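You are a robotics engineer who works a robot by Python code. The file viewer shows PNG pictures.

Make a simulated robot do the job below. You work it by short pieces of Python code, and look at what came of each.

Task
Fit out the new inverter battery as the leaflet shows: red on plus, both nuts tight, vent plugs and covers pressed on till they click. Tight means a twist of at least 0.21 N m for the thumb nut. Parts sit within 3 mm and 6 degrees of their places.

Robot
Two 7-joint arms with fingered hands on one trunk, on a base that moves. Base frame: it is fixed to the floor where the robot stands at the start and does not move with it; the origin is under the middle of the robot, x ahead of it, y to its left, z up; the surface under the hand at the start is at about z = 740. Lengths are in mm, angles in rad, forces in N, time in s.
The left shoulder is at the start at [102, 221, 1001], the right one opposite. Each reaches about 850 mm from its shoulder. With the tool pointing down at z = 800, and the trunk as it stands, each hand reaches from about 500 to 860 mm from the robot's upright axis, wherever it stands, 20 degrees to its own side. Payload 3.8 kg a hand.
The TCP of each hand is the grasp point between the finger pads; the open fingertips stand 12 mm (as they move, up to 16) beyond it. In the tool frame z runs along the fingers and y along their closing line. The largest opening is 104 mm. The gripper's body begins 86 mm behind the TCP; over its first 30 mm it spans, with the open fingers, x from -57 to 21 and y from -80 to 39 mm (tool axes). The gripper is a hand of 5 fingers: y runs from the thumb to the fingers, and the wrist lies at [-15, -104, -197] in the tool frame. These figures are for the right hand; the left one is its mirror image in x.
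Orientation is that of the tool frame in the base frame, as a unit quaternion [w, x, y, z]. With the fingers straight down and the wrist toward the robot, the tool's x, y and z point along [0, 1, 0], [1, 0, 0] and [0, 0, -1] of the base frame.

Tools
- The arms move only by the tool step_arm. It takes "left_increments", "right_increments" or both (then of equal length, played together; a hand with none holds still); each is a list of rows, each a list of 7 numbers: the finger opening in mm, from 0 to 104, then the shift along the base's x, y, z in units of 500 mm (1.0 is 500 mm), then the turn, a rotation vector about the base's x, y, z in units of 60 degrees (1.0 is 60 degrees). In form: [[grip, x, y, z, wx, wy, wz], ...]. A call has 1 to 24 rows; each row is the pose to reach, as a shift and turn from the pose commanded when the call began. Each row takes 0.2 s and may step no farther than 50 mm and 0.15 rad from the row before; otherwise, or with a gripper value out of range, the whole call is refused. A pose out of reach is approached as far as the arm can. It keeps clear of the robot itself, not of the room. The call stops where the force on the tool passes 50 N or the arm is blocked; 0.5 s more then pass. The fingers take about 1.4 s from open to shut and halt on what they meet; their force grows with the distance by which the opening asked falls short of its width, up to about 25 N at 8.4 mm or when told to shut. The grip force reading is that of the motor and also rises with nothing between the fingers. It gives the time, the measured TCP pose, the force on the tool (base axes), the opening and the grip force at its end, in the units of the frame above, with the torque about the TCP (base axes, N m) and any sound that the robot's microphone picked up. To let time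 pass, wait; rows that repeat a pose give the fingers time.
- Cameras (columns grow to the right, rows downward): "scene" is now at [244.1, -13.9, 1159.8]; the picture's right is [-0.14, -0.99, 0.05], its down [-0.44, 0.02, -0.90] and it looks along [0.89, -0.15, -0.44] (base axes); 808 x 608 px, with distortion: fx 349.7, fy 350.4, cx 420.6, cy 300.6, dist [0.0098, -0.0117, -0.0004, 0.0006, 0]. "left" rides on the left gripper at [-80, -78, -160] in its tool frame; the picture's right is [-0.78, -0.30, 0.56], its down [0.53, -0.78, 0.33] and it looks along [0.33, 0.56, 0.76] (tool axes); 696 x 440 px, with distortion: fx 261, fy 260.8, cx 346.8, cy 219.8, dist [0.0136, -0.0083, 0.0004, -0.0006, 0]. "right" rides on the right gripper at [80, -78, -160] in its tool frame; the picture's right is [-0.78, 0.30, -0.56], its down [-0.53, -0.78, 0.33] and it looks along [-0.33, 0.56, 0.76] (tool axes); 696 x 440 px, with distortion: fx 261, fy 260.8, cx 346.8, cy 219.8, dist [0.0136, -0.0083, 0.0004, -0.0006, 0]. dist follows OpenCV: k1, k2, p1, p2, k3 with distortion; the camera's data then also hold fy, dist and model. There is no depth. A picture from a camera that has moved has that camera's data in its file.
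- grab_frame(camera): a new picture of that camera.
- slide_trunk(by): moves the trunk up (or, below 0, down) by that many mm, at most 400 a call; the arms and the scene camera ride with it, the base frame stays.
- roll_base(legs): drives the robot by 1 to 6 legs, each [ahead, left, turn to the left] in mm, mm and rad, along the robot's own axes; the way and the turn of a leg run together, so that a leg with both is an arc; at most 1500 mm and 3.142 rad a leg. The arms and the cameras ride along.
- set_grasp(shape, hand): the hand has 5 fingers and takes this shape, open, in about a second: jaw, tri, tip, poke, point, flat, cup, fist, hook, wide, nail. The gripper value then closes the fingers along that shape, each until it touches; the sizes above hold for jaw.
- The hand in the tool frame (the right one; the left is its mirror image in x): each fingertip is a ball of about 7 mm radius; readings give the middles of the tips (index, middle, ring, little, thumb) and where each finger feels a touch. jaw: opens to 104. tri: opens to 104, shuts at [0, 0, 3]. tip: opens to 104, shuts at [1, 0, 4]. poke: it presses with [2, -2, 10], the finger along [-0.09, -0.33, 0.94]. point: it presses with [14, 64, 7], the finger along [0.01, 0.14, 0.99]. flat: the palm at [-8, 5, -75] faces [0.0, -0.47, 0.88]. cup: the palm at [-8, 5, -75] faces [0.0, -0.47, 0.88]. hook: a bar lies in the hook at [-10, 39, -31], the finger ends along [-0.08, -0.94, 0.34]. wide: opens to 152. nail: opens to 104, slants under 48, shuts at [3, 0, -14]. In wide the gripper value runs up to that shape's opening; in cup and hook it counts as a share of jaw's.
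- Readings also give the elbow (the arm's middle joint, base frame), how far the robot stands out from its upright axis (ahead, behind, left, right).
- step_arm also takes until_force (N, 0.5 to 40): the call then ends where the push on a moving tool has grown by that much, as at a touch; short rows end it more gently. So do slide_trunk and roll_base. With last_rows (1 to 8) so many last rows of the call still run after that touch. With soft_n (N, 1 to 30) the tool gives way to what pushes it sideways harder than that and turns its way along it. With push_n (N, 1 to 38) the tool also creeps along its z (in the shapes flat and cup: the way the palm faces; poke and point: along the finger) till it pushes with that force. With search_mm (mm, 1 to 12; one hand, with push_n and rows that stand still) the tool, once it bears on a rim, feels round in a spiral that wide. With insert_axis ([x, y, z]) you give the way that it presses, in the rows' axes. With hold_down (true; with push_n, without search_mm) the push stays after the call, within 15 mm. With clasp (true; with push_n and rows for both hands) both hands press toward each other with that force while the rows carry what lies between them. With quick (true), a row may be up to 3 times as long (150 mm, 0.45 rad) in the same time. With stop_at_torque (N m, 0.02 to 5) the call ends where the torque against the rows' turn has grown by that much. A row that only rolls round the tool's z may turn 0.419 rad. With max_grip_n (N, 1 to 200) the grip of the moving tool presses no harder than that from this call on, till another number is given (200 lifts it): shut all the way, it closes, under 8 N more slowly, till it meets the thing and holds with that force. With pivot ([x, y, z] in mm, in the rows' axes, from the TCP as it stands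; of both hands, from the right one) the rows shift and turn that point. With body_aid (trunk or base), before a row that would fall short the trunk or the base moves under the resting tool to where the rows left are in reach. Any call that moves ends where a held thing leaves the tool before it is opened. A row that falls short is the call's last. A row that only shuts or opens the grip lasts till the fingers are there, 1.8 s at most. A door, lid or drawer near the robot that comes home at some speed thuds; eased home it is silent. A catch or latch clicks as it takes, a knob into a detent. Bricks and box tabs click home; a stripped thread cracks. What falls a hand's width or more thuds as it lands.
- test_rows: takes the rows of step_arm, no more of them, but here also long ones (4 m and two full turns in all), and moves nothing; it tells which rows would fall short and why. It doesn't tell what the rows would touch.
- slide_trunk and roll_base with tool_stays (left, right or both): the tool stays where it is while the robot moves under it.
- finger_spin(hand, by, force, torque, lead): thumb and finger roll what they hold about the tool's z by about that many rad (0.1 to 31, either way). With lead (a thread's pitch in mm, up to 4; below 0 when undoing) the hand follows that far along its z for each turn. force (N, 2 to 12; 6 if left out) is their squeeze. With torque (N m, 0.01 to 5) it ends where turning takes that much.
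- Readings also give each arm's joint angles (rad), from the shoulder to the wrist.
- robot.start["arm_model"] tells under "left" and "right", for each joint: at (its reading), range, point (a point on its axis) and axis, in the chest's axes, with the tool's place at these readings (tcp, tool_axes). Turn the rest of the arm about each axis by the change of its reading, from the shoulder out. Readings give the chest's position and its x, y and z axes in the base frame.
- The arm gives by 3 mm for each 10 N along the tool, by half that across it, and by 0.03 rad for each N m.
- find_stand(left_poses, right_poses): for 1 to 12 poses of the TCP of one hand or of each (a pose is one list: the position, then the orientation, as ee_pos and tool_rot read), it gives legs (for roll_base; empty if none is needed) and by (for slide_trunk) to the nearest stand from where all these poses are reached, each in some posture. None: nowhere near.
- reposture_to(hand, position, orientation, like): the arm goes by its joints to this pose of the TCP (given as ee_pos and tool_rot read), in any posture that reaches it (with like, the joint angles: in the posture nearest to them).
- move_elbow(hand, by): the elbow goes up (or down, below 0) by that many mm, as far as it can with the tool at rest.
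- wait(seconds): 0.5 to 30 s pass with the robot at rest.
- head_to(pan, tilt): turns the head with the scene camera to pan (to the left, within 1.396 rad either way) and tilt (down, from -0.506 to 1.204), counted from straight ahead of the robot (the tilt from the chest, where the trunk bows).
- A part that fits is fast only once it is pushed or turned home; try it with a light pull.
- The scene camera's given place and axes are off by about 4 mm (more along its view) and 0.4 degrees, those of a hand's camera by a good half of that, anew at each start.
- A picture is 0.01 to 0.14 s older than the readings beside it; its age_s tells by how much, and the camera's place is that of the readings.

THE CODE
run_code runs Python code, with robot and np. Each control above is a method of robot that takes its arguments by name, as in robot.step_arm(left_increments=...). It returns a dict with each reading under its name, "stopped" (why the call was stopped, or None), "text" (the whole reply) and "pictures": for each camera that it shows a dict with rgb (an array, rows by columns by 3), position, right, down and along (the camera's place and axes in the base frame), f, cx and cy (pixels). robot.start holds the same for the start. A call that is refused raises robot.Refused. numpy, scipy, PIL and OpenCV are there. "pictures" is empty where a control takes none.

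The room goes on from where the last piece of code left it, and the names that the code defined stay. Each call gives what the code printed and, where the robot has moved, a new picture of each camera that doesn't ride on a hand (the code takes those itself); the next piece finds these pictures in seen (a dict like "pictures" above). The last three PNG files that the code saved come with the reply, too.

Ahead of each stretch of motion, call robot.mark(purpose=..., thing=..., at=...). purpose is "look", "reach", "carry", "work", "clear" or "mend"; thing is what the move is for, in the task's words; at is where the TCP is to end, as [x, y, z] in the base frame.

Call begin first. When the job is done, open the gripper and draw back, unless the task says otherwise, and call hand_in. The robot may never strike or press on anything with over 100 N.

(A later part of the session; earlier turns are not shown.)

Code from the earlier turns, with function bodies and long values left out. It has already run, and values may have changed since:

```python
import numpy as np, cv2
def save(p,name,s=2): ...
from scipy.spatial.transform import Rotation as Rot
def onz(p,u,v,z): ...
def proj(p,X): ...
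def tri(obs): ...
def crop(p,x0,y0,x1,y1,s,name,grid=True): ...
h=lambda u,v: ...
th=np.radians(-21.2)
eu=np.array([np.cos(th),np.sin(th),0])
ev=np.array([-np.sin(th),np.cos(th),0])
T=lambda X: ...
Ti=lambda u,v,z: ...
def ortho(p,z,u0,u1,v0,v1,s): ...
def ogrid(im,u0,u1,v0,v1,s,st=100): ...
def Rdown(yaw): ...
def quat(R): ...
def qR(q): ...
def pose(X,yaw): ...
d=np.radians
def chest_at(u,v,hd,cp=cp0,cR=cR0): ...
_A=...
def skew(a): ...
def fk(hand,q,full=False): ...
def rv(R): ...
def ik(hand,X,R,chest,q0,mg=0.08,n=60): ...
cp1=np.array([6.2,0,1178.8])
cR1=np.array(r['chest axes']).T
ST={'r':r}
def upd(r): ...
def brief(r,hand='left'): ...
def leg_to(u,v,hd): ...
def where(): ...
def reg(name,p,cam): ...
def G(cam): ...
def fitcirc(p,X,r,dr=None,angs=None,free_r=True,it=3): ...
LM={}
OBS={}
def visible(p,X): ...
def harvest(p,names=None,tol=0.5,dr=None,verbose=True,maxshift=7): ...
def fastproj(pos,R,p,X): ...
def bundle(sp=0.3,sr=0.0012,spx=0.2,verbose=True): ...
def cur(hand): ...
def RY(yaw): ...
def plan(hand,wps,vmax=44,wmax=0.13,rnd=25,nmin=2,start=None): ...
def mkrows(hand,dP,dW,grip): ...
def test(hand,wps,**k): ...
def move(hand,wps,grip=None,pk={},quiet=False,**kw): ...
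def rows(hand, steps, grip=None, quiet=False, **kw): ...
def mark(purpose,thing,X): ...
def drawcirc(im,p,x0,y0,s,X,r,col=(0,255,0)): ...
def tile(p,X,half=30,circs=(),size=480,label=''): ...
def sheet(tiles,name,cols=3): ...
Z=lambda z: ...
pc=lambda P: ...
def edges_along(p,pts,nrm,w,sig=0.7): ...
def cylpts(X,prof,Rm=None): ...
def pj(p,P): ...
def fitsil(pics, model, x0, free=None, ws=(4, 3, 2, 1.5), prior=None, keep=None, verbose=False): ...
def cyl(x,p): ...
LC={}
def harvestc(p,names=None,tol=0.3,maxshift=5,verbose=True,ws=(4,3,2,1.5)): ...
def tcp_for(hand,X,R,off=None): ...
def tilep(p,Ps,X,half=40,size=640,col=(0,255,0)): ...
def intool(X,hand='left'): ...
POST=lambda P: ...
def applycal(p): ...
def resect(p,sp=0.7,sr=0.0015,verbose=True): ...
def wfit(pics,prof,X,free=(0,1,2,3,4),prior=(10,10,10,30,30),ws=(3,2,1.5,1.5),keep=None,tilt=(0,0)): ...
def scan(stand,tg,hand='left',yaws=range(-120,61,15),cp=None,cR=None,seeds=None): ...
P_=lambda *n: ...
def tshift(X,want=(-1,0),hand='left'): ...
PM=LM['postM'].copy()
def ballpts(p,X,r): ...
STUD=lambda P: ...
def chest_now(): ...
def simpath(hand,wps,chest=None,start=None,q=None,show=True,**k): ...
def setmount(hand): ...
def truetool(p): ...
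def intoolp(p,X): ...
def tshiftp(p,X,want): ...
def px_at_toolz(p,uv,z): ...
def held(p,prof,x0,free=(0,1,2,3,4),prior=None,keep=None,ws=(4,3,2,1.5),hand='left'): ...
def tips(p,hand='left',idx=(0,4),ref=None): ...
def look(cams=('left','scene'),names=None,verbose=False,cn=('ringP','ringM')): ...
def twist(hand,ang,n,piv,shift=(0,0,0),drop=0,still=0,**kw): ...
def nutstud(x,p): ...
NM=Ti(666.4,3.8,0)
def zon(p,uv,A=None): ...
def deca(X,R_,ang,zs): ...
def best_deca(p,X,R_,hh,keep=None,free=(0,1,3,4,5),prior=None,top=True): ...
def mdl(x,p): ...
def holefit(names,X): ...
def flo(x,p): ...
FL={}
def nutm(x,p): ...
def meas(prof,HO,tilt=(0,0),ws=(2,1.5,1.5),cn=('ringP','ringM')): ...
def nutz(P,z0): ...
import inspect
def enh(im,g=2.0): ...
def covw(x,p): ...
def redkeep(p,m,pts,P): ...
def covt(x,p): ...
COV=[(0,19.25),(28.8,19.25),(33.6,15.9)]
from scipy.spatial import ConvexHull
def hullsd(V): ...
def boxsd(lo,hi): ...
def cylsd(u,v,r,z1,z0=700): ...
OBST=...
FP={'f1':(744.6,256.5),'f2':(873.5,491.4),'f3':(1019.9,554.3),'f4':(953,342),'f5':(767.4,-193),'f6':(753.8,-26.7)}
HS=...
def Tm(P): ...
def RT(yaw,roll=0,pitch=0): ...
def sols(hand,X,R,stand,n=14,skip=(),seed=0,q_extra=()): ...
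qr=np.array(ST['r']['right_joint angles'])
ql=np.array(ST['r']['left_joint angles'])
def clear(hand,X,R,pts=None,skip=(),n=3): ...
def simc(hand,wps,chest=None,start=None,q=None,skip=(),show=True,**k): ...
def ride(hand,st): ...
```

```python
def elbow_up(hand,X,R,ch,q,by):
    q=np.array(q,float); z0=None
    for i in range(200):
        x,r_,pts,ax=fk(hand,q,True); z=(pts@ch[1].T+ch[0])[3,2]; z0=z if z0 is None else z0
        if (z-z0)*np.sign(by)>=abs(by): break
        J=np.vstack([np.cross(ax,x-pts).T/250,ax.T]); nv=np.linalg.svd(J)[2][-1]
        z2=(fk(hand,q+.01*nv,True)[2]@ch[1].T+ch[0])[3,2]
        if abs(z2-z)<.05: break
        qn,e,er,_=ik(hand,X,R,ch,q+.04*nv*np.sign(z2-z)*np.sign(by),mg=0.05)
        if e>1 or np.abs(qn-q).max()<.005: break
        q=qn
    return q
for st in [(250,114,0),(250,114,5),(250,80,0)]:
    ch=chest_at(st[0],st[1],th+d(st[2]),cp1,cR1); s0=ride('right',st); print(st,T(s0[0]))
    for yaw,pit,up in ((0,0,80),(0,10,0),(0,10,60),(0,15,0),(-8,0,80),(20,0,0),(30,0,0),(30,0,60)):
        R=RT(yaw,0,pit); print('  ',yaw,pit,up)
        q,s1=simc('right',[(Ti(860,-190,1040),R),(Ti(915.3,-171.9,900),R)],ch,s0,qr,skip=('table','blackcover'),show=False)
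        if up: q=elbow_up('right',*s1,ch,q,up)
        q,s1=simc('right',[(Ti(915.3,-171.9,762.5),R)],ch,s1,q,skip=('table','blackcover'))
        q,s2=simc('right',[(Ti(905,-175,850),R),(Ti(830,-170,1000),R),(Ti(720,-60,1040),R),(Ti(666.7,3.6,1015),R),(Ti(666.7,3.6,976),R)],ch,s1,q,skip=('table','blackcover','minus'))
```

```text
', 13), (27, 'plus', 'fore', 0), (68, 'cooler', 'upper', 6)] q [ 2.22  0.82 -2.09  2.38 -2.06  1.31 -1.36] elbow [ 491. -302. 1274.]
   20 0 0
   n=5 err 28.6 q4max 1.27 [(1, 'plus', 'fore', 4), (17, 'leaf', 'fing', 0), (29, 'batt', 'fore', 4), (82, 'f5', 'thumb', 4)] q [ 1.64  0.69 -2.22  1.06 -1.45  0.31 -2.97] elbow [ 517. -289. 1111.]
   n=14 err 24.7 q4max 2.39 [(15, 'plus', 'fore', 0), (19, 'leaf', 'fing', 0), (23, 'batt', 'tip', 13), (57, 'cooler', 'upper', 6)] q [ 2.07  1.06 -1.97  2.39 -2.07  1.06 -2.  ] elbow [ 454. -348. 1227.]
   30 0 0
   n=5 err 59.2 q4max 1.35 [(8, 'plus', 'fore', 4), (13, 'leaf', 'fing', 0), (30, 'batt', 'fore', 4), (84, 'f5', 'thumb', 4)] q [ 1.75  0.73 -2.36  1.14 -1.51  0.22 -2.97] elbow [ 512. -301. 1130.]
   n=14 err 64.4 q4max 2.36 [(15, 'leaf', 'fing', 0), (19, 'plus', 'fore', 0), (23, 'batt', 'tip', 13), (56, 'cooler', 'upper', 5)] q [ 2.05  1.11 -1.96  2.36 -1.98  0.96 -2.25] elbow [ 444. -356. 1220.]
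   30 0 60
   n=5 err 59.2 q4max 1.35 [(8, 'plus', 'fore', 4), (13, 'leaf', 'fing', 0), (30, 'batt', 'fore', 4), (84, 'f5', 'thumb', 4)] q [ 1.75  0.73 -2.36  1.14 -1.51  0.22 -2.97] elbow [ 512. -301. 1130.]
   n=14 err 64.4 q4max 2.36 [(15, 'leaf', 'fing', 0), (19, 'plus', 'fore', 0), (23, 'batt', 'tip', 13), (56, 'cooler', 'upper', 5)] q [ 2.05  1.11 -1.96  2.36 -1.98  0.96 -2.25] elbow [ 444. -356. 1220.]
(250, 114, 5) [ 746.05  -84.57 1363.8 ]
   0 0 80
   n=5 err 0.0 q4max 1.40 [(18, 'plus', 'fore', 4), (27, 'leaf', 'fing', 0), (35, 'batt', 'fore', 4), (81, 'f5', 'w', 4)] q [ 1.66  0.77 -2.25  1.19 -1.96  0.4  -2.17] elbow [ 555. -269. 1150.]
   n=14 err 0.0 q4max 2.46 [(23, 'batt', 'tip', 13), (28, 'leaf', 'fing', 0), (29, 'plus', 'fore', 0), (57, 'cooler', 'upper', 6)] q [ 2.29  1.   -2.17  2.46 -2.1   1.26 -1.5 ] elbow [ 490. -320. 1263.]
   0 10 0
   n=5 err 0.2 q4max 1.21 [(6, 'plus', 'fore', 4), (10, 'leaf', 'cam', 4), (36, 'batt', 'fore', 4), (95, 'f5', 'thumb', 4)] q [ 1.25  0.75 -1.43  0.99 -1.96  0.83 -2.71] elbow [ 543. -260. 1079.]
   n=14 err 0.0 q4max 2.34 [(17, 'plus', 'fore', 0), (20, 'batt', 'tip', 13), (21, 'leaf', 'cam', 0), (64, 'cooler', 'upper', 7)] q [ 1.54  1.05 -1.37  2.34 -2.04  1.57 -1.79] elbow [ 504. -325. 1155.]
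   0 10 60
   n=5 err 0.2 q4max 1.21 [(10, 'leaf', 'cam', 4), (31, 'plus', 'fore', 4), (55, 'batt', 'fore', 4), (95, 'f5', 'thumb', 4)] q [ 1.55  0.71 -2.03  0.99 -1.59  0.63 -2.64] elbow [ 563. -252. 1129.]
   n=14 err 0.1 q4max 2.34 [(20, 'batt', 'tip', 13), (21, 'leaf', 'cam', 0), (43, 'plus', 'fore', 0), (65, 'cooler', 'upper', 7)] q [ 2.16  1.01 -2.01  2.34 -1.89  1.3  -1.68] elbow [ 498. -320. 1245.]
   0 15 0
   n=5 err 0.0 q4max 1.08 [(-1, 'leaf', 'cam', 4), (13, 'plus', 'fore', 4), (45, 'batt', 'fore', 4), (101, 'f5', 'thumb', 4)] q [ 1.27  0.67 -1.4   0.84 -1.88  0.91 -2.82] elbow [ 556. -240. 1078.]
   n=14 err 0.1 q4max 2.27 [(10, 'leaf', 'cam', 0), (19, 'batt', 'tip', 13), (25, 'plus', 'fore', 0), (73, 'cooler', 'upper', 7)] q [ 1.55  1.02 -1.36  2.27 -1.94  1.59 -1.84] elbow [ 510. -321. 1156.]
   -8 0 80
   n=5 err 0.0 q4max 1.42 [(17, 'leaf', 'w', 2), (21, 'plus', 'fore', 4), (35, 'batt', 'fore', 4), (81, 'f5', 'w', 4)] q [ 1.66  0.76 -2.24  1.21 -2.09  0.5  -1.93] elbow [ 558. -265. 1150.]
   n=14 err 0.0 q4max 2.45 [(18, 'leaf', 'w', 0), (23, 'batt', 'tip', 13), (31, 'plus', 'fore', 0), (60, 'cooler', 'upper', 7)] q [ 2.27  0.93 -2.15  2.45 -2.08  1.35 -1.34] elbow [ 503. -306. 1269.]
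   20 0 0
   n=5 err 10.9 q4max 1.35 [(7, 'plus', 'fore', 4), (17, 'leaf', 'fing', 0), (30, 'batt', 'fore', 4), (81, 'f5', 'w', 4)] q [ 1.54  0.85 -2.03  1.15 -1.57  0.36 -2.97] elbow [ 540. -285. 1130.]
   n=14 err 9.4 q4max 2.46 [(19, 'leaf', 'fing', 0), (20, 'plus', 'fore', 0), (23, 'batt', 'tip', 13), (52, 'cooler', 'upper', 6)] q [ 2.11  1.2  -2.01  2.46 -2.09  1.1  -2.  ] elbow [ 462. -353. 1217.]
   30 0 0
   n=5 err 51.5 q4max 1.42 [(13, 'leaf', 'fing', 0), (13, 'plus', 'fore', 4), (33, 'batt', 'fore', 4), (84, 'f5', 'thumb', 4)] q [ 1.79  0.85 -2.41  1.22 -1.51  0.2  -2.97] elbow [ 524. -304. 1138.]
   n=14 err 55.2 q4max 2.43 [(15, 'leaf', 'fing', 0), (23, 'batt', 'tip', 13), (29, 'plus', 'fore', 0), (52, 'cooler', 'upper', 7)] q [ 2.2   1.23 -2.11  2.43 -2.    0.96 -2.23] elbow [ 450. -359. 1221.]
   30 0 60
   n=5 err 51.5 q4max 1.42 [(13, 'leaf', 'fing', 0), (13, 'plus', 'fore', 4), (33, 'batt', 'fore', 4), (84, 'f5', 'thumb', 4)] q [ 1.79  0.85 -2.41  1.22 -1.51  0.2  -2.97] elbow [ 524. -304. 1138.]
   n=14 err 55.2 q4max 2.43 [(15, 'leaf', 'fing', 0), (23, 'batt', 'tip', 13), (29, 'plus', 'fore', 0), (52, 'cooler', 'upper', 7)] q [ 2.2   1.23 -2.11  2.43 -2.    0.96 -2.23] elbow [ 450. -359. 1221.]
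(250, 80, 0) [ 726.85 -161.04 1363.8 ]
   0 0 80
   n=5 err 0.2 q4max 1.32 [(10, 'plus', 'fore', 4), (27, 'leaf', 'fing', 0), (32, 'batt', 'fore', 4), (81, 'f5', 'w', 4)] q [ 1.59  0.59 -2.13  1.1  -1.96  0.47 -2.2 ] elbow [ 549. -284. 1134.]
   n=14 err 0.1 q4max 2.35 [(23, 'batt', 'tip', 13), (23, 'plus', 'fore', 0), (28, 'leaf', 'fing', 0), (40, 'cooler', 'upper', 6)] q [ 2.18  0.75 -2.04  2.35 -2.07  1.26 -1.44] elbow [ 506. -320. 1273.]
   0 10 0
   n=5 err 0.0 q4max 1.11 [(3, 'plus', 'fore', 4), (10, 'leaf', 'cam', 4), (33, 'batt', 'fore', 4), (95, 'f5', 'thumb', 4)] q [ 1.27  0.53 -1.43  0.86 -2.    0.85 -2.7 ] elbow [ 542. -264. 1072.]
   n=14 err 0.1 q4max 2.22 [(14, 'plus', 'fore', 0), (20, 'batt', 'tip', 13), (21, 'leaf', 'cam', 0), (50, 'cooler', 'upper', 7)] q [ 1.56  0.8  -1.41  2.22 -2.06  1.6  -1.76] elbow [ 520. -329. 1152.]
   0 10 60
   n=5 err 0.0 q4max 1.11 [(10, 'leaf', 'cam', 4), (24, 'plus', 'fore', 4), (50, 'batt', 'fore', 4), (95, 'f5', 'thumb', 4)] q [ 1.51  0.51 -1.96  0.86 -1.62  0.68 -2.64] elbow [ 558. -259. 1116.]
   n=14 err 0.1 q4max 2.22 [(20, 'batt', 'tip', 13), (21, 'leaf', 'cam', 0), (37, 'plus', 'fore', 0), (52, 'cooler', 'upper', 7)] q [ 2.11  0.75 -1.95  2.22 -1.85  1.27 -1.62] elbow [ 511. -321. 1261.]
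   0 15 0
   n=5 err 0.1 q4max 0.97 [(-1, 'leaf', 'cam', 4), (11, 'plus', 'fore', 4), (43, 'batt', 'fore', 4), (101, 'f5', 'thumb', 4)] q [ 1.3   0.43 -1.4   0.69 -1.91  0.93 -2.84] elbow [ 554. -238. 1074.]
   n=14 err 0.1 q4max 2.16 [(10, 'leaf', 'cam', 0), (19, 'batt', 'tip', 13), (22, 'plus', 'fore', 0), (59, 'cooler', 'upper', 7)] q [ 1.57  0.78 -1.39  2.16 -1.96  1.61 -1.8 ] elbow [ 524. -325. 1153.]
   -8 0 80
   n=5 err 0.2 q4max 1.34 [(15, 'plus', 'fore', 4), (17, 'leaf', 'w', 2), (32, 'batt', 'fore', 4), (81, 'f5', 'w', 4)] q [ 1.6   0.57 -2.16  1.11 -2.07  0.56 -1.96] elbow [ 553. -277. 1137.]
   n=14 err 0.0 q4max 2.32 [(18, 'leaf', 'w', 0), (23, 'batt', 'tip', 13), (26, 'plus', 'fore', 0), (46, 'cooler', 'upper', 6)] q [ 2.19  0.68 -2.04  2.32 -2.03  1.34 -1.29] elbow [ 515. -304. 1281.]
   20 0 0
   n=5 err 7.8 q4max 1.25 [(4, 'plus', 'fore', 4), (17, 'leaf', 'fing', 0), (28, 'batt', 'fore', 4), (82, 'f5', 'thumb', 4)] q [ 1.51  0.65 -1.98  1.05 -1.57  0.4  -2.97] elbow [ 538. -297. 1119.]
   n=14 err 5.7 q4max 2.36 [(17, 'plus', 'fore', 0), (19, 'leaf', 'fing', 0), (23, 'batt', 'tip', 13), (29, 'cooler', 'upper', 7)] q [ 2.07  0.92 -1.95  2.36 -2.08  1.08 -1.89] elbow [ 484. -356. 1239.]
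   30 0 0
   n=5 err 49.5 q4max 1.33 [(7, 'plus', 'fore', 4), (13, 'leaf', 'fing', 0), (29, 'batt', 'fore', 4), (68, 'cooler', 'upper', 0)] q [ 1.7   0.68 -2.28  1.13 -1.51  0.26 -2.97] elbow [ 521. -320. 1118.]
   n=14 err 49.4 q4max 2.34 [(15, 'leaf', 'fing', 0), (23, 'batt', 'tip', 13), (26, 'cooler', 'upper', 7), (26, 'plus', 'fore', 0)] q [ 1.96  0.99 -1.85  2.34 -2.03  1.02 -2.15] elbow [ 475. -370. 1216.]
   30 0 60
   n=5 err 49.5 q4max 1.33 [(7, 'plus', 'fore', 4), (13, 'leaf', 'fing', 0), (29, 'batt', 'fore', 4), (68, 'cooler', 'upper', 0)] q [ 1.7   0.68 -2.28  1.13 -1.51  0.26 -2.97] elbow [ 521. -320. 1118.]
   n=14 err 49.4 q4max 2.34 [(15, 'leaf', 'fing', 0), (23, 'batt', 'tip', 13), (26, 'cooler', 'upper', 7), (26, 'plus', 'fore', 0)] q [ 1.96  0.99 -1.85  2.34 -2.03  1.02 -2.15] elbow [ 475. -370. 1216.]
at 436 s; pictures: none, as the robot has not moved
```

```python
def RL(yaw,lu=0,lv=0):
    # tool down at yaw, then its top leaned by lu deg toward +u and lv deg toward +v
    return Rot.from_rotvec(ev*d(lu)-eu*d(lv)).as_matrix()@RY(yaw)
print(T(-RL(0,10,0)[:,2]),T(-RL(0,0,10)[:,2]))
Xb=Ti(915.3,-171.9,765)
for yaw in (10,0,-10,-20,-30):
    print(yaw,[(lv,clear('left',Xb,RL(yaw,0,lv),skip=('table','blackcover'),n=1)[0]) for lv in (0,-10,-15,-20,-25)])
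for st in [(250,114,-20.8),(250,70,-22),(250,30,-22),(250,0,-20),(250,40,-30)]:
    ch=chest_at(st[0],st[1],th+d(st[2]),cp1,cR1); s0=ride('right',st)
    pts=fk('right',qr,True)[2]@ch[1].T+ch[0]
    print(st,'right arm',clear('right',*s0,pts,n=1))
    for nm,X,R,sk in [('cover',Xb,RL(-5,0,-15),('table','blackcover')),('f5',Ti(*FP['f5'],803),RT(-90,-15),('table','f5','blackcover')),('f6',Ti(*FP['f6'],803),RT(-92,-20),('table','f6','blackcover'))]:
        q,e,er,pts=ik('left',X,R,ch,ql); print('    ',nm,round(e,1),np.round(q,2),np.round(T(pts[3])),clear('left',X,R,pts,skip=sk))
```

```text
[0.17 0.   0.98] [-0.    0.17  0.98]
10 [(0, (-9, 'leaf', 'fing')), (-10, (2, 'leaf', 'fing')), (-15, (8, 'leaf', 'fing')), (-20, (15, 'leaf', 'fing')), (-25, (21, 'leaf', 'fing'))]
0 [(0, (-6, 'leaf', 'fing')), (-10, (5, 'leaf', 'fing')), (-15, (11, 'leaf', 'fing')), (-20, (17, 'leaf', 'fing')), (-25, (23, 'leaf', 'fing'))]
-10 [(0, (-6, 'leaf', 'palm')), (-10, (7, 'leaf', 'fing')), (-15, (12, 'leaf', 'fing')), (-20, (17, 'leaf', 'fing')), (-25, (23, 'leaf', 'fing'))]
-20 [(0, (-12, 'leaf', 'neck')), (-10, (8, 'leaf', 'fing')), (-15, (13, 'leaf', 'fing')), (-20, (18, 'leaf', 'fing')), (-25, (24, 'leaf', 'fing'))]
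-30 [(0, (-21, 'leaf', 'neck')), (-10, (4, 'leaf', 'neck')), (-15, (14, 'leaf', 'neck')), (-20, (21, 'leaf', 'fing')), (-25, (26, 'leaf', 'fing'))]
(250, 114, -20.8) right arm [(125, 'cooler', 'fing')]
     cover 56.0 [ 1.41 -0.23 -1.96  0.45  0.96 -0.97  1.24] [ 586.  124. 1089.] [(3, 'minus', 'fore'), (8, 'batt', 'w'), (12, 'leaf', 'fing')]
     f5 9.6 [ 1.34 -0.09 -1.45  0.45  1.94 -0.98 -0.84] [ 605.  155. 1080.] [(11, 'batt', 'cam'), (23, 'minus', 'fore'), (37, 'leaf', 'neck')]
     f6 0.0 [ 1.32  0.51 -1.56  1.13  2.08 -1.   -0.79] [ 648.  325. 1080.] [(15, 'batt', 'cam'), (28, 'leaf', 'fing'), (36, 'minus', 'cam')]
(250, 70, -22) right arm [(74, 'cooler', 'fing')]
     cover 32.6 [ 1.4  -0.17 -1.91  0.45  0.95 -1.01  1.19] [ 596.   87. 1086.] [(11, 'minus', 'fore'), (12, 'leaf', 'fing'), (21, 'batt', 'fore')]
     f5 0.0 [ 1.33  0.12 -1.49  0.69  1.97 -0.98 -0.78] [ 633.  159. 1076.] [(11, 'batt', 'cam'), (32, 'leaf', 'w'), (34, 'minus', 'fore')]
     f6 0.0 [ 1.33  0.68 -1.59  1.27  2.12 -0.98 -0.82] [ 649.  322. 1089.] [(15, 'batt', 'cam'), (28, 'leaf', 'fing'), (36, 'minus', 'cam')]
(250, 30, -22) right arm [(34, 'cooler', 'fing')]
     cover 15.2 [ 1.39 -0.12 -1.86  0.45  0.93 -1.03  1.14] [ 603.   57. 1083.] [(12, 'leaf', 'fing'), (18, 'minus', 'fore'), (25, 'batt', 'fore')]
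     f5 0.1 [ 1.34  0.3  -1.54  0.93  1.99 -0.93 -0.73] [ 648.  169. 1078.] [(11, 'batt', 'cam'), (32, 'leaf', 'w'), (41, 'minus', 'fore')]
     f6 0.1 [ 1.34  0.8  -1.62  1.35  2.16 -0.98 -0.87] [ 642.  313. 1097.] [(15, 'batt', 'cam'), (28, 'leaf', 'fing'), (36, 'minus', 'cam')]
(250, 0, -20) right arm [(17, 'cooler', 'fing')]
     cover 7.6 [ 1.38 -0.12 -1.85  0.45  0.92 -1.03  1.11] [ 601.   40. 1081.] [(12, 'leaf', 'fing'), (22, 'minus', 'fore'), (26, 'batt', 'fore')]
     f5 0.1 [ 1.34  0.34 -1.56  1.    2.   -0.94 -0.75] [ 645.  167. 1079.] [(11, 'batt', 'cam'), (32, 'leaf', 'w'), (40, 'minus', 'fore')]
     f6 0.0 [ 1.34  0.82 -1.62  1.35  2.17 -1.02 -0.92] [ 630.  302. 1098.] [(15, 'batt', 'cam'), (28, 'leaf', 'fing'), (36, 'minus', 'cam')]
(250, 40, -30) right arm [(-2, 'cooler', 'fing')]
     cover 0.4 [ 1.38 -0.01 -1.82  0.45  0.93 -1.08  1.15] [ 623.   43. 1081.] [(12, 'leaf', 'fing'), (24, 'minus', 'fore'), (31, 'batt', 'fore')]
     f5 0.1 [ 1.36  0.52 -1.6   1.12  2.01 -0.84 -0.65] [ 680.  186. 1089.] [(11, 'batt', 'cam'), (32, 'leaf', 'w'), (57, 'minus', 'fore')]
     f6 0.0 [ 1.37  1.   -1.69  1.49  2.21 -0.89 -0.86] [ 664.  321. 1114.] [(15, 'batt', 'cam'), (28, 'leaf', 'fing'), (36, 'minus', 'cam')]
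at 436 s; pictures: none, as the robot has not moved
```

```python
X0,R=cur('left')
Xw=Ti(750,130,1070); Rw=RT(-80,-15)
wps=[(X0+Z(62),None),(Ti(700,-110,1065),RT(-40,-5)),(Xw,Rw)]
simc('left',wps,skip=('plus',),rnd=25)
t=test('left',wps,rnd=25)
if 'every row' in t['text']:
    mark('clear','red cover',Xw)
    rows('left',[(0,0,-1.0),(0,0,-1.0)],grip=54,quiet=True)
    print(ST['r']['left_opening'],ST['r']['left_touch'] if 'left_touch' in ST['r'] else None)
    move('left',wps,pk=dict(rnd=25))
```

```text
n=13 err 0.1 q4max 1.92 [(42, 'batt', 'tip', 0), (75, 'minus', 'tip', 7), (141, 'cooler', 'cam', 0), (184, 'leaf', 'fing', 12)] q [ 1.52  1.12 -1.14  1.76  2.01 -1.34 -0.31] elbow [ 597.  489. 1164.]
test 13 every row is in reach
left fingertips at the last pose, as now bent (base frame): [[732.0, -167.0, 1070.0], [749.0, -173.0, 1066.0], [787.0, -153.0, 1129.0], [799.0, -155.0, 1129.0], [748.0, -126.0, 1069.0]]
54.2 None
t=440.8 left T=[ 750.62  129.08 1070.1 ] yaw=-80.2 tilt=14.9 F=[ 0.72  0.07 -0.1 ] M=[-0.03, 0.0, 0.02] open=54.1 gf=0.1 elbow=[ 599.99  489.5  1158.2 ] q=[1.522, 1.119, -1.136, 1.758, 2.016, -1.34, -0.316] stopped=None ["left joints allow a turn about the tool's z of: [1.396, -3.491]", 'stops so far: 1']
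at 441 s; pictures: scene
```

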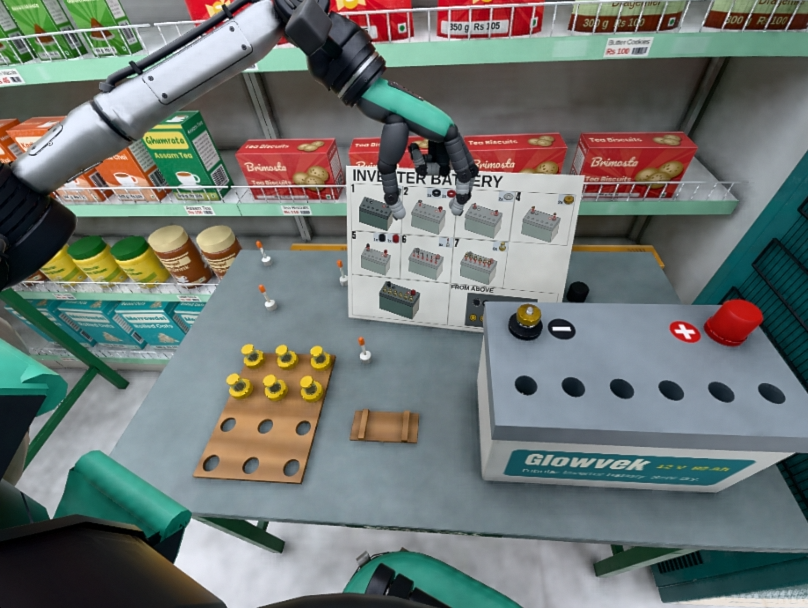

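```python
Lp,Sp=look(('left','scene'),cn=('ringM',),verbose=True); Rp=G('right')
save(Lp,'a.png'); save(Rp,'b.png',1.5)
x,q,Ps=wfit([Sp,Lp],COV,Ti(666.3,-236.6,952.7),free=(0,1,2,3,4),prior=(10,10,3,20,20),keep=redkeep); print(x,q)
```

```text
L149 h1:[ 0.2 -0.6] r12.2 e0.11; h2:[ 0.3 -0.4] r12.1 e0.09; h3:[ 0.3 -0.1] r12.1 e0.13; h4:[0.3 0. ] r11.9 e0.17; h5:[0.4 0.5] r11.9 e0.22; h6:[0.4 0.7] r11.9 e0.24; minus:[-0.2 -0.7] r16.7 e0.16
L149 ringM:[ 1.8 -0.8] e0.12
resect L149 8 [ 0.2   0.79 -0.62] [ 0.06 -0.01 -0.04] rms 0.34
S150 h1:[ 0.2 -0.1] r12.3 e0.07; h2:[0.2 0. ] r12.3 e0.05; h3:[ 0.1 -0.1] r12.3 e0.07; h4:[ 0.1 -0.1] r12.3 e0.09; h5:[ 0.1 -0.2] r12.3 e0.08; h6:[ 0.1 -0.3] r12.3 e0.08; minus:[ 0.3 -0.1] r16.8 e0.09; plus:[ 0.2 -0.3] r16.6 e0.15; t00:[0.  0.3] r12.5 e0.14; t01:[0.  0.5] r12.5 e0.12; t02:[0.1 0.4] r12.4 e0.12; t10:[0.2 0.2] r12.4 e0.11; t11:[0.  0.4] r12.5 e0.11; t12:[-0.1  0.4] r12.4 e0.13
S150 ringM:[ 1.3 -0.2] e0.12
resect S150 15 [0.14 0.27 0.42] [ 0.  0. -0.] rms 0.13
[ 665.72 -235.56  953.74    1.78    1.07] [(70, 0.11), (58, 0.14)]
at 441 s; pictures: a.png, b.png
```

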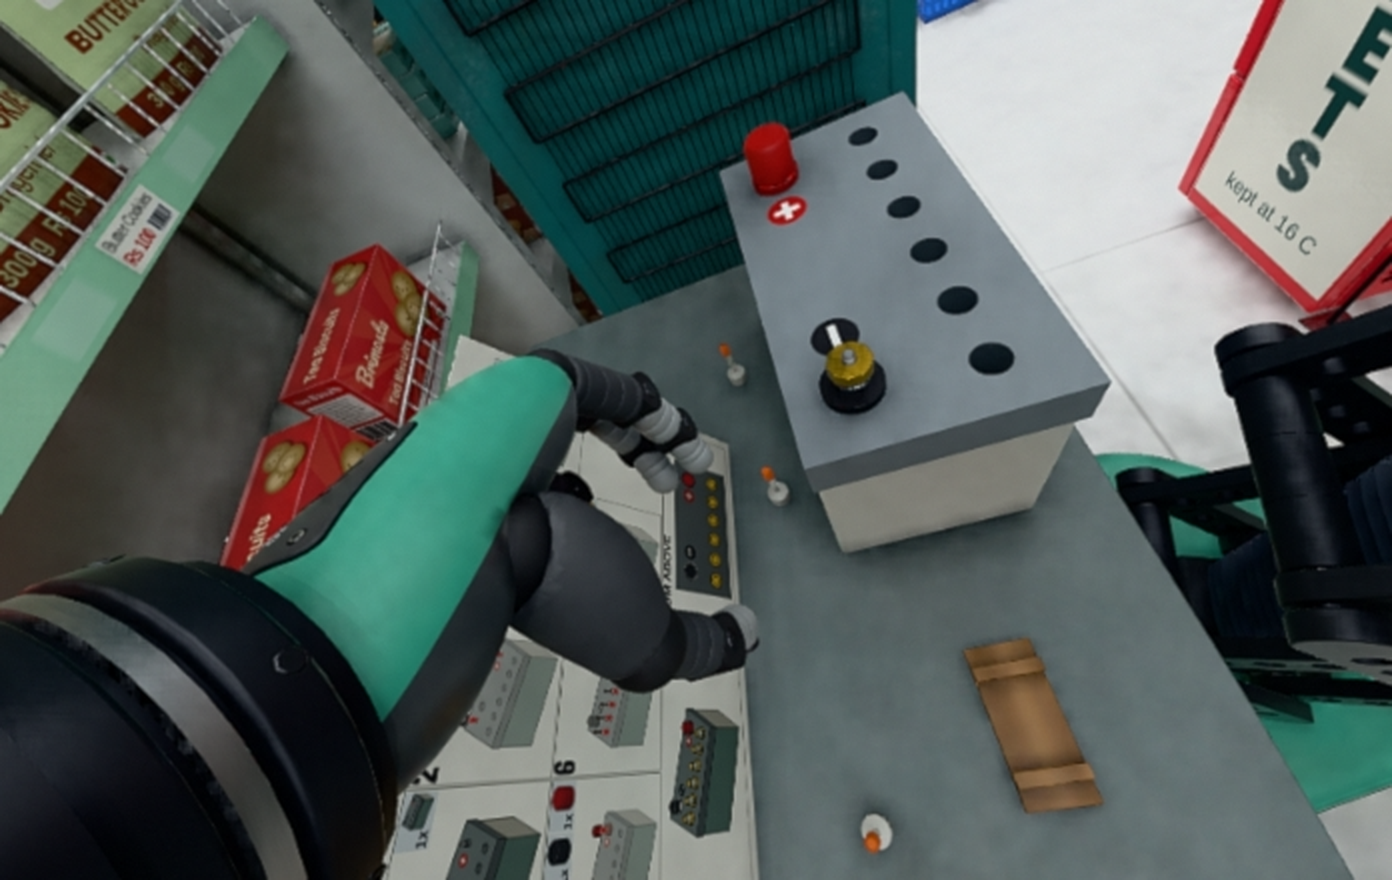

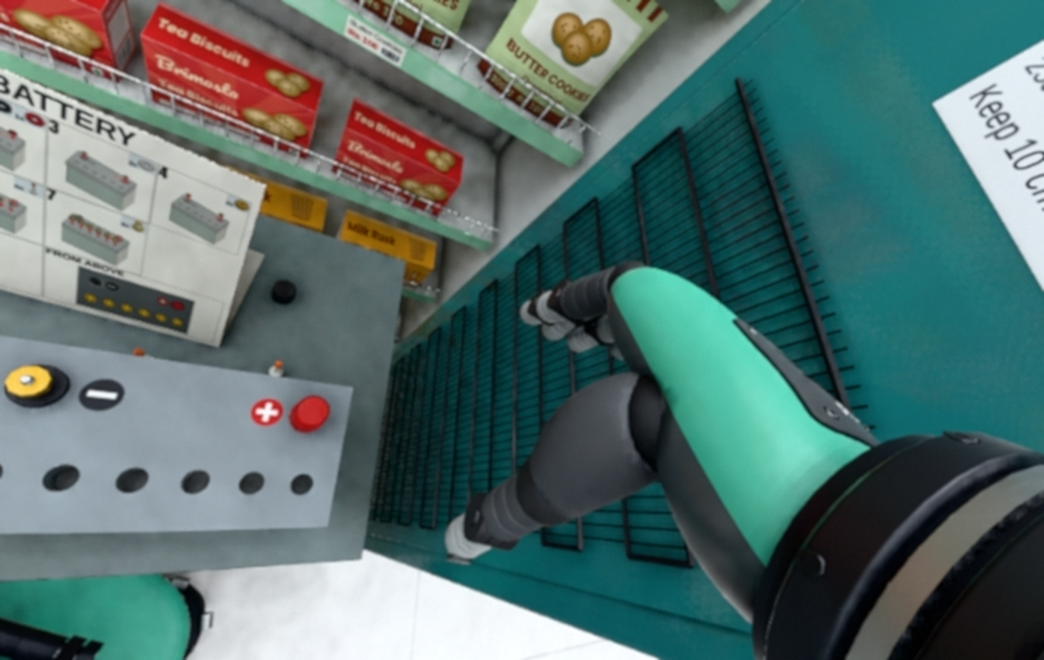

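```python
print('LM ringM',T(LM['ringM']),LC['ringM'],'ringP',T(LM['ringP']),'PM',T(PM),T(NM))
t=T(LM['ringM'])
x,q=fitsil([Lp,Sp],lambda x,p:[cylpts(Ti(*x),LC['ringM'])],t,prior=[10,10,.5]); print(x,q)
NUTP=[(0,14.5),(9,14.5)]
sheet([tilep(p,[cylpts(Ti(*x),LC['ringM']),cylpts(Ti(666.7,3.6,964),NUTP)],Ti(666.7,3.6,960),40) for p in (Lp,Sp)],'a.png')
setmount('right')
for k in ('f5','f6','f1'):
    print(k,FL[k],fitsil([Lp],flo,FL[k],free=[0,1]))
```

```text
LM ringM [665.73   4.55 945.29] [(0, 20.5), (8, 20.5)] ringP [ 665.3  -235.35  944.79] PM [666.89   3.68 944.21] [666.4   3.8   0. ]
[667.18   4.21 945.04] [(79, 0.15), (82, 0.18)]
right 4 [  80.97  -77.33 -159.66] [1.14 1.18 0.49]
f5 [ 767.36 -193.02   10.13   14.65   65.25    4.11   13.9 ] (array([ 767.79, -193.76,   10.13,   14.65,   65.25,    4.11,   13.9 ]), [(25, 0.13), (24, 0.16)])
f6 [753.75 -26.69  10.04  19.77  65.72   4.73  13.81] (array([753.81, -27.34,  10.04,  19.77,  65.72,   4.73,  13.81]), [(31, 0.44), (24, 0.12)])
f1 [744.58 256.45   9.87  15.73  64.69   4.91  11.78] (array([744.53, 257.51,   9.87,  15.73,  64.69,   4.91,  11.78]), [(42, 0.28), (24, 0.31)])
at 441 s; pictures: a.png
```

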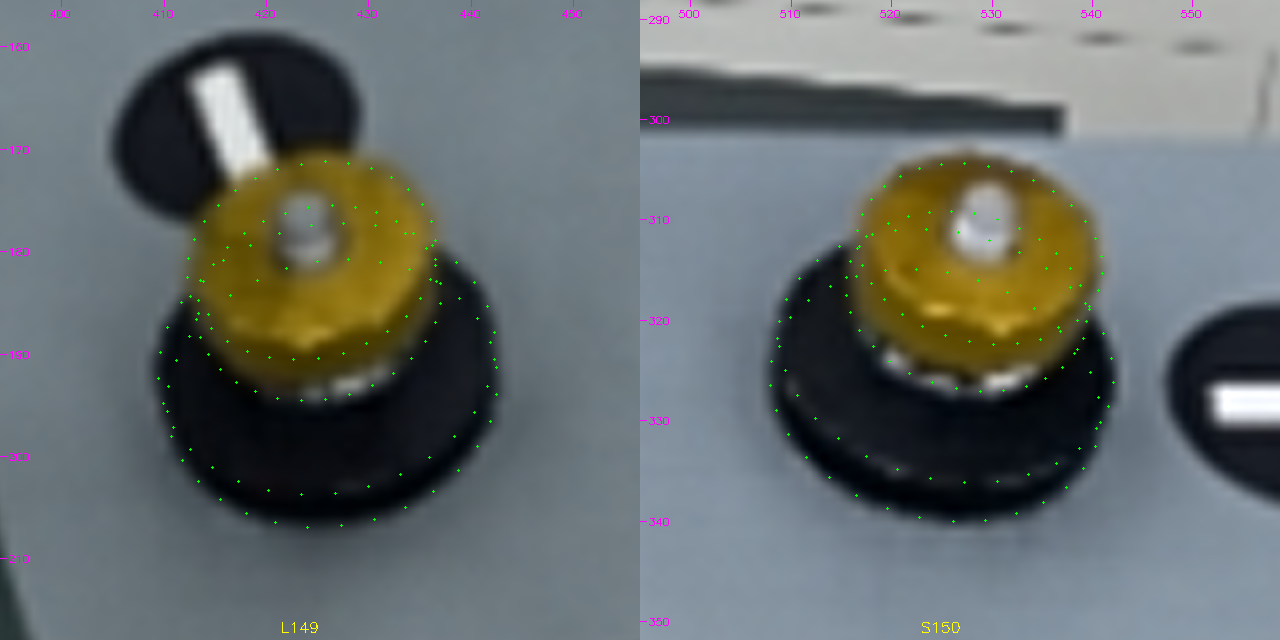

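```python
for k in [k for k in OBS if k[1] in ('ringM','ringP') and int(k[0][1:])>140]: del OBS[k]
lg=leg_to(249,116,5); print(lg)
mark('reach','black cover',Ti(915.3,-171.9,766))
r=upd(robot.roll_base(legs=[lg])); brief(r,'right'); where()
r=upd(robot.head_to(pan=-0.2,tilt=0.72))
Sp,=look(('scene',),cn=None,verbose=True)
```

```text
[-0.13385116650484674, 1.8934218058377166, 0.4502566611769186]
t=442.6 right T=[ 747.54  -79.23 1365.  ] yaw=5.6 tilt=0.1 F=[ 0.44 -0.58  0.5 ] M=[0.01, -0.03, 0.03] open=103.8 gf=0.0 elbow=[ 518.52 -260.84 1304.6 ] q=[2.225, 0.768, -1.082, 1.408, -1.721, 1.969, -2.55] stopped=None ['stops so far: 1']
base [247.9 120.5   0. ] 5.558252192928526 chest [278.4, 18.9, 1178.8] [552.0, 379.0, 544.0, 482.0]
S152 h1:[ 0.1 -0.2] r12.2 e0.08; h2:[ 0.1 -0.2] r12.2 e0.10; h3:[ 0.1 -0.3] r12.2 e0.08; h4:[-0.1 -0.3] r12.2 e0.07; h5:[-0.  -0.4] r12.2 e0.10; h6:[-0.1 -0.4] r12.2 e0.10; minus:[ 0.2 -0.4] r16.8 e0.10; plus:[ 0.1 -0.5] r16.6 e0.19; t00:[0.2 0.1] r12.5 e0.06; t01:[0.2 0.2] r12.6 e0.12; t02:[0.2 0.1] r12.5 e0.11; t10:[ 0.1 -0.1] r12.4 e0.16; t11:[0.3 0. ] r12.4 e0.12; t12:[0.3 0.1] r12.5 e0.13
resect S152 14 [-0.04  0.17  0.27] [-0.   -0.02 -0.02] rms 0.04
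at 444 s; pictures: scene
```

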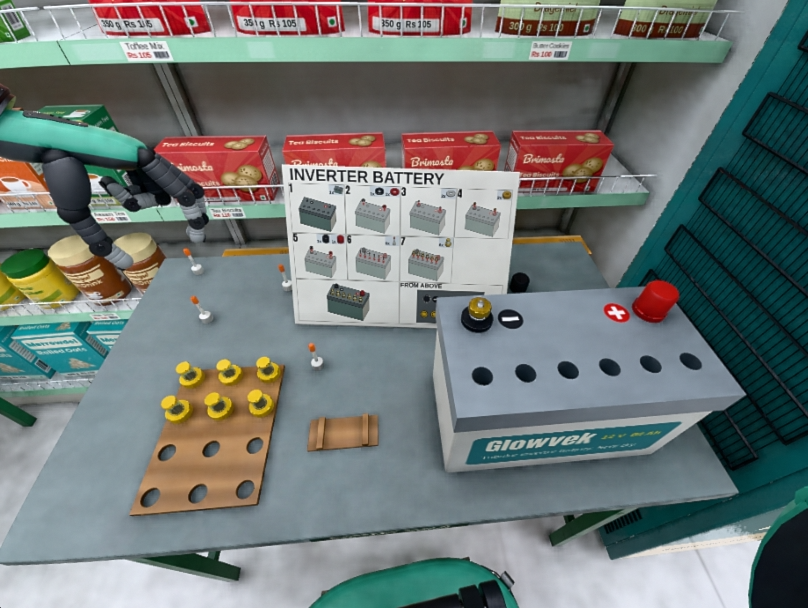

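```python
ch=chest_now(); qr=np.array(ST['r']['right_joint angles']); Rg=RT(0,0,4)
Xg=Ti(915.3,-171.9,766); Xh=Ti(910,-176,880)
q,s1=simc('right',[(Ti(860,-190,1040),Rg),(Xh,Rg),(Xg,Rg)],skip=('table','blackcover'))
for up in (60,80,100,130):
    qg=elbow_up('right',Xg,Rg,ch,q,up); pts=fk('right',qg,True)[2]@ch[1].T+ch[0]
    print(up,np.round(qg,2),T(pts[3]),clear('right',Xg,Rg,pts,skip=('table','blackcover')))
qg=elbow_up('right',Xg,Rg,ch,q,80)
qh,_=simc('right',[(Xh,Rg)],start=(Xg,Rg),q=qg,skip=('table','blackcover'))
def jline(hand,q0_,q1_,ch,skip=()):
    for s in np.linspace(0,1,9):
        q=q0_*(1-s)+q1_*s; X,R,pts,_=fk(hand,q,True); X=ch[1]@X+ch[0]; R=ch[1]@R; pts=pts@ch[1].T+ch[0]
        print(round(s,2),np.round(T(X)),np.round(T(pts[3])),clear(hand,X,R,pts,skip=skip,n=2))
jline('right',qr,qh,ch)
simc('right',[(Ti(905,-175,850),Rg),(Ti(830,-170,1000),Rg),(Ti(720,-60,1040),Rg),(Ti(666.7,3.6,1015),Rg),(Ti(666.7,3.6,978),Rg)],start=(Xg,Rg),q=qg,skip=('table','blackcover','minus'));
```

```text
n=17 err 0.2 q4max 1.69 [(-2, 'plus', 'fore', 16), (24, 'leaf', 'cam', 16), (27, 'batt', 'fore', 16), (76, 'cooler', 'upper', 7)] q [ 1.23  0.84 -1.45  1.11 -2.06  0.72 -2.58] elbow [ 527. -274. 1082.]
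60 [ 1.62  0.77 -2.16  1.11 -1.73  0.48 -2.44] [ 554.52 -259.71 1143.41] [(24, 'leaf', 'cam'), (27, 'plus', 'fore'), (46, 'batt', 'fore')]
80 [ 1.73  0.7  -2.39  1.11 -1.58  0.39 -2.42] [ 564.83 -246.05 1163.25] [(24, 'leaf', 'cam'), (36, 'plus', 'fore'), (52, 'batt', 'fore')]
100 [ 1.78  0.65 -2.52  1.11 -1.48  0.33 -2.43] [ 570.59 -236.31 1173.38] [(24, 'leaf', 'cam'), (41, 'plus', 'fore'), (54, 'batt', 'fore')]
130 [ 1.78  0.65 -2.52  1.11 -1.48  0.33 -2.43] [ 570.59 -236.31 1173.38] [(24, 'leaf', 'cam'), (41, 'plus', 'fore'), (54, 'batt', 'fore')]
   n=5 err 0.1 q4max 1.34 [(27, 'leaf', 'w', 0), (44, 'plus', 'fore', 0), (61, 'batt', 'fore', 0), (92, 'f5', 'thumb', 0)] q [ 2.02  0.85 -2.39  1.34 -1.57  0.59 -2.47] elbow [ 535. -281. 1224.]
0.0 [ 746.  -79. 1366.] [ 518. -262. 1304.] [(153, 'cooler', 'upper'), (258, 'batt', 'upper')]
0.12 [ 794.  -66. 1319.] [ 523. -262. 1295.] [(153, 'cooler', 'upper'), (255, 'batt', 'upper')]
0.25 [ 836.  -60. 1265.] [ 527. -263. 1285.] [(152, 'cooler', 'upper'), (204, 'leaf', 'fing')]
0.38 [ 871.  -62. 1204.] [ 531. -265. 1275.] [(143, 'leaf', 'fing'), (150, 'cooler', 'upper')]
0.5 [ 898.  -71. 1140.] [ 534. -267. 1265.] [(86, 'leaf', 'fing'), (148, 'cooler', 'upper')]
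0.62 [ 915.  -88. 1073.] [ 536. -270. 1255.] [(35, 'leaf', 'fing'), (145, 'cooler', 'upper')]
0.75 [ 923. -111. 1006.] [ 536. -273. 1244.] [(-4, 'leaf', 'tip'), (142, 'cooler', 'upper')]
0.88 [ 921. -141.  941.] [ 536. -277. 1234.] [(-5, 'leaf', 'palm'), (138, 'cooler', 'upper')]
1.0 [ 910. -176.  880.] [ 535. -281. 1224.] [(31, 'leaf', 'fing'), (97, 'blackcover', 'tip')]
   n=14 err 0.1 q4max 2.42 [(24, 'batt', 'tip', 13), (27, 'leaf', 'w', 0), (47, 'plus', 'fore', 0), (74, 'cooler', 'upper', 7)] q [ 2.53  0.91 -2.4   2.42 -1.94  1.1  -1.53] elbow [ 478. -300. 1306.]
at 444 s; pictures: none, as the robot has not moved
```

```python
r=upd(robot.set_grasp(shape='tri',hand='right'))
Xh=Ti(903,-182,915)
wps=[(Ti(850,-190,1080),Rg),(Xh,Rg)]
q,_=simc('right',wps,skip=('table','blackcover'))
t=test('right',wps)
if 'every row' in t['text']:
    mark('reach','black cover',Xh)
    move('right',wps,grip=58)
    Rp,Sp=look(('right','scene'),cn=None,verbose=True); save(Rp,'a.png')
    ch=chest_now(); q=np.array(ST['r']['right_joint angles'])
    for up in (0,90,110,130):
        qq=elbow_up('right',*cur('right'),ch,q,up) if up else q
        print(up,np.round(qq,2)); simc('right',[(Xg,Rg)],q=qq,skip=('table','blackcover'))
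```

```text
n=13 err 0.2 q4max 1.66 [(38, 'leaf', 'fing', 11), (76, 'cooler', 'upper', 7), (103, 'plus', 'fore', 12), (133, 'batt', 'w', 12)] q [ 1.43  1.03 -1.37  1.4  -1.98  1.02 -2.6 ] elbow [ 505. -315. 1136.]
test 13 every row is in reach
right fingertips at the last pose, as now bent (base frame): [[833.0, -509.0, 909.0], [827.0, -525.0, 908.0], [764.0, -518.0, 969.0], [758.0, -527.0, 972.0], [721.0, -475.0, 918.0]]
t=448.7 right T=[ 903.39 -181.28  916.7 ] yaw=0.1 tilt=4.2 F=[ 0.03  0.76 -0.4 ] M=[-0.02, -0.03, 0.02] open=57.6 gf=0.1 elbow=[ 508.27 -318.77 1149.  ] q=[1.55, 1.042, -1.534, 1.412, -1.925, 0.979, -2.569] stopped=None ["right joints allow a turn about the tool's z of: [1.745, -0.175]", 'stops so far: 1']
R153 
R153 no landmarks
S154 h1:[ 0.2 -0.1] r12.2 e0.09; h2:[ 0.2 -0. ] r12.2 e0.07; h3:[ 0.2 -0.1] r12.2 e0.11; h4:[ 0.1 -0.1] r12.3 e0.07; h5:[ 0.2 -0.2] r12.2 e0.12; h6:[ 0.1 -0.2] r12.2 e0.09; minus:[ 0.3 -0.2] r16.8 e0.10; plus:[ 0.2 -0.2] r16.5 e0.14; t00:[0.1 0.3] r12.6 e0.07; t01:[0.1 0.4] r12.5 e0.09; t02:[0.1 0.3] r12.6 e0.11; t10:[0.1 0.2] r12.4 e0.11; t11:[0.2 0.2] r12.5 e0.12; t12:[0.2 0.2] r12.5 e0.13
resect S154 14 [0.09 0.28 0.24] [ 0.01 -0.   -0.01] rms 0.04
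0 [ 1.55  1.04 -1.53  1.41 -1.92  0.98 -2.57]
   n=5 err 0.0 q4max 1.38 [(5, 'plus', 'fore', 4), (24, 'leaf', 'cam', 4), (32, 'batt', 'fore', 4), (89, 'f5', 'thumb', 4)] q [ 1.32  0.84 -1.61  1.12 -2.    0.67 -2.54] elbow [ 534. -276. 1096.]
90 [ 2.14  0.88 -2.42  1.4  -1.54  0.66 -2.51]
   n=5 err 0.0 q4max 1.38 [(24, 'leaf', 'cam', 4), (37, 'plus', 'fore', 4), (53, 'batt', 'fore', 4), (89, 'f5', 'thumb', 4)] q [ 1.75  0.69 -2.43  1.12 -1.57  0.37 -2.41] elbow [ 567. -245. 1167.]
110 [ 2.19  0.84 -2.52  1.4  -1.47  0.61 -2.51]
   n=5 err 0.0 q4max 1.38 [(24, 'leaf', 'cam', 4), (40, 'plus', 'fore', 4), (54, 'batt', 'fore', 4), (89, 'f5', 'thumb', 4)] q [ 1.78  0.66 -2.51  1.12 -1.51  0.34 -2.41] elbow [ 571. -239. 1173.]
130 [ 2.19  0.84 -2.52  1.4  -1.47  0.61 -2.51]
   n=5 err 0.0 q4max 1.38 [(24, 'leaf', 'cam', 4), (40, 'plus', 'fore', 4), (54, 'batt', 'fore', 4), (89, 'f5', 'thumb', 4)] q [ 1.78  0.66 -2.51  1.12 -1.51  0.34 -2.41] elbow [ 571. -239. 1173.]
at 449 s; pictures: scene, a.png
```

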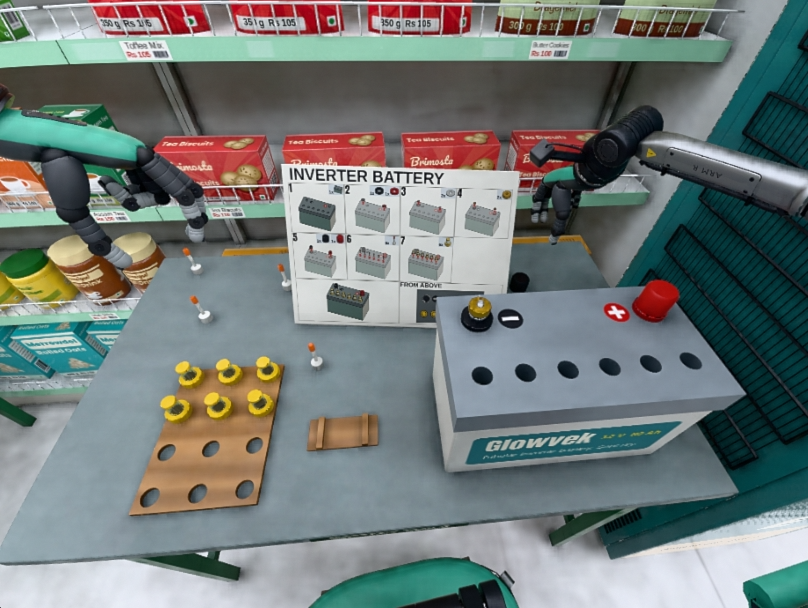

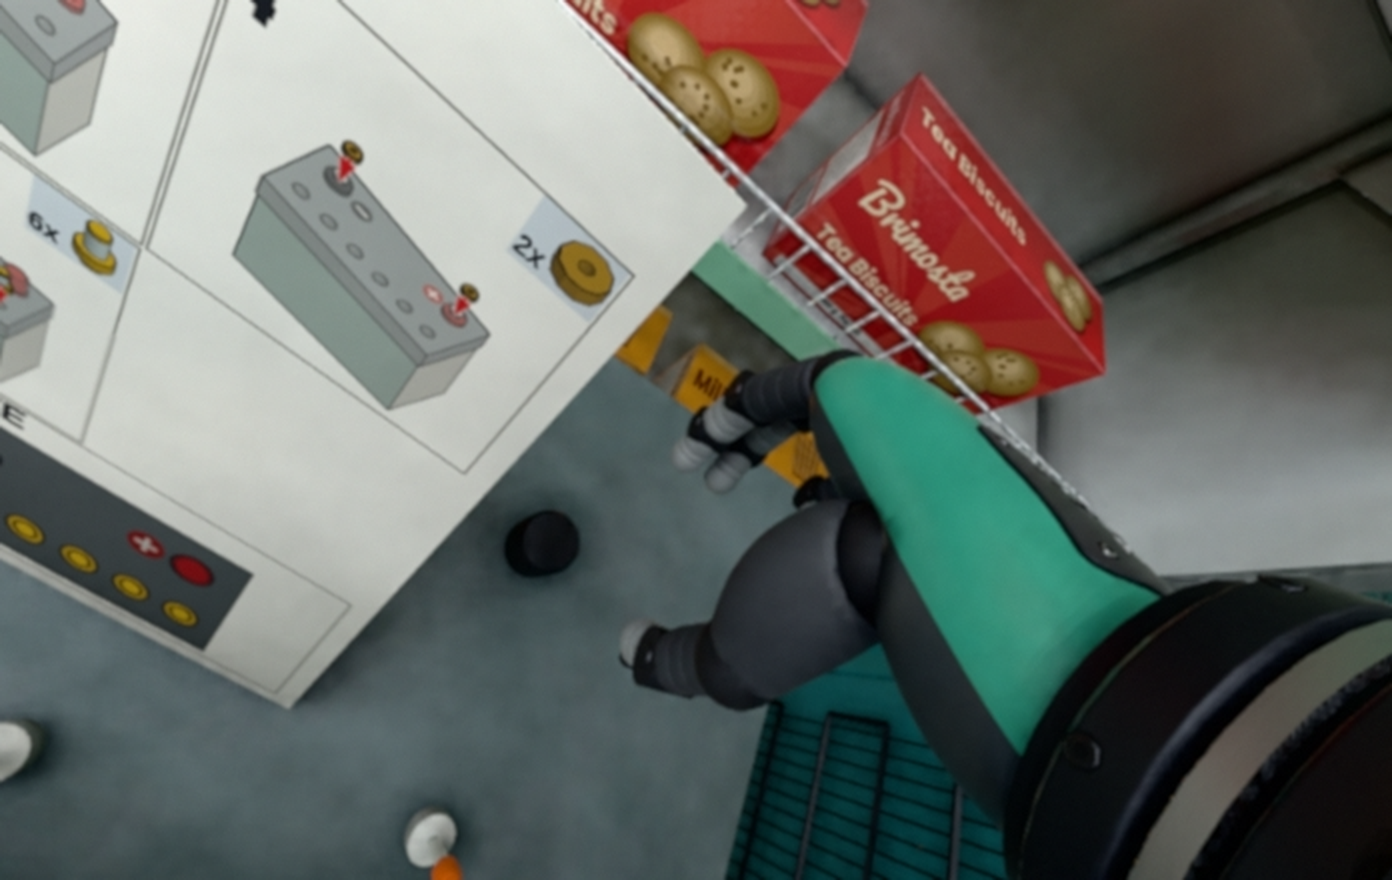

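```python
def covT(x,p): return [cylpts(Ti(x[0],x[1],740),COV)]
xb,q=fitsil([Rp],covT,[915.3,-171.9]); print('R',xb,q)
xs,q=fitsil([Sp],covT,[915.3,-171.9]); print('S',xs,q)
print('leaf corner',T(onz(Rp,np.array([290/2-.25,709/2-.25]),742)), 'top',proj(Rp,Ti(945,-121,1004))*2)
mark('reach','black cover',Xg)
r=upd(robot.move_elbow(hand='right',by=90)); brief(r,'right')
Xh=Ti(*((xb+xs)/2),803)
q,_=simc('right',[(Xh,Rg),(Xg,Rg)],skip=('table','blackcover'))
```

```text
R [ 915.52 -172.31] [(95, 0.15)]
S [ 914.52 -170.87] [(54, 0.15)]
Traceback (most recent call last):
  File "code133", line 4, in <module>
    print('leaf corner',T(onz(Rp,np.array([290/2-.25,709/2-.25]),742)), 'top',proj(Rp,Ti(945,-121,1004))*2)
                          ~~~^^^^^^^^^^^^^^^^^^^^^^^^^^^^^^^^^^^^^^^^
TypeError: onz() missing 1 required positional argument: 'z'
at 449 s; pictures: none, as the robot has not moved
```

```python
print('leaf corner',T(onz(Rp,290/2-.25,709/2-.25,742)), 'top',proj(Rp,Ti(945,-121,1004))*2)
mark('reach','black cover',Xg)
r=upd(robot.move_elbow(hand='right',by=90)); brief(r,'right')
Xh=Ti(915.2,-171.8,803)
q,_=simc('right',[(Ti(912,-176,860),Rg),(Xh,Rg),(Xg,Rg)],skip=('table','blackcover'))
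```

```text
leaf corner [ 795.49 -105.85  742.  ] top [738.08 204.42]
t=450.4 right T=[ 903.86 -181.1   916.9 ] yaw=0.1 tilt=4.0 F=[ 0.29 -0.21  0.3 ] M=[0.01, 0.02, 0.01] open=57.6 gf=0.1 elbow=[ 518.99 -293.59 1239.5 ] q=[2.15, 0.894, -2.426, 1.415, -1.55, 0.66, -2.494] stopped=None ['stops so far: 1']
   n=5 err 0.0 q4max 1.38 [(24, 'leaf', 'cam', 4), (37, 'plus', 'fore', 4), (53, 'batt', 'fore', 4), (89, 'f5', 'thumb', 4)] q [ 1.76  0.7  -2.43  1.13 -1.58  0.38 -2.4 ] elbow [ 567. -246. 1167.]
at 450 s; pictures: scene
```

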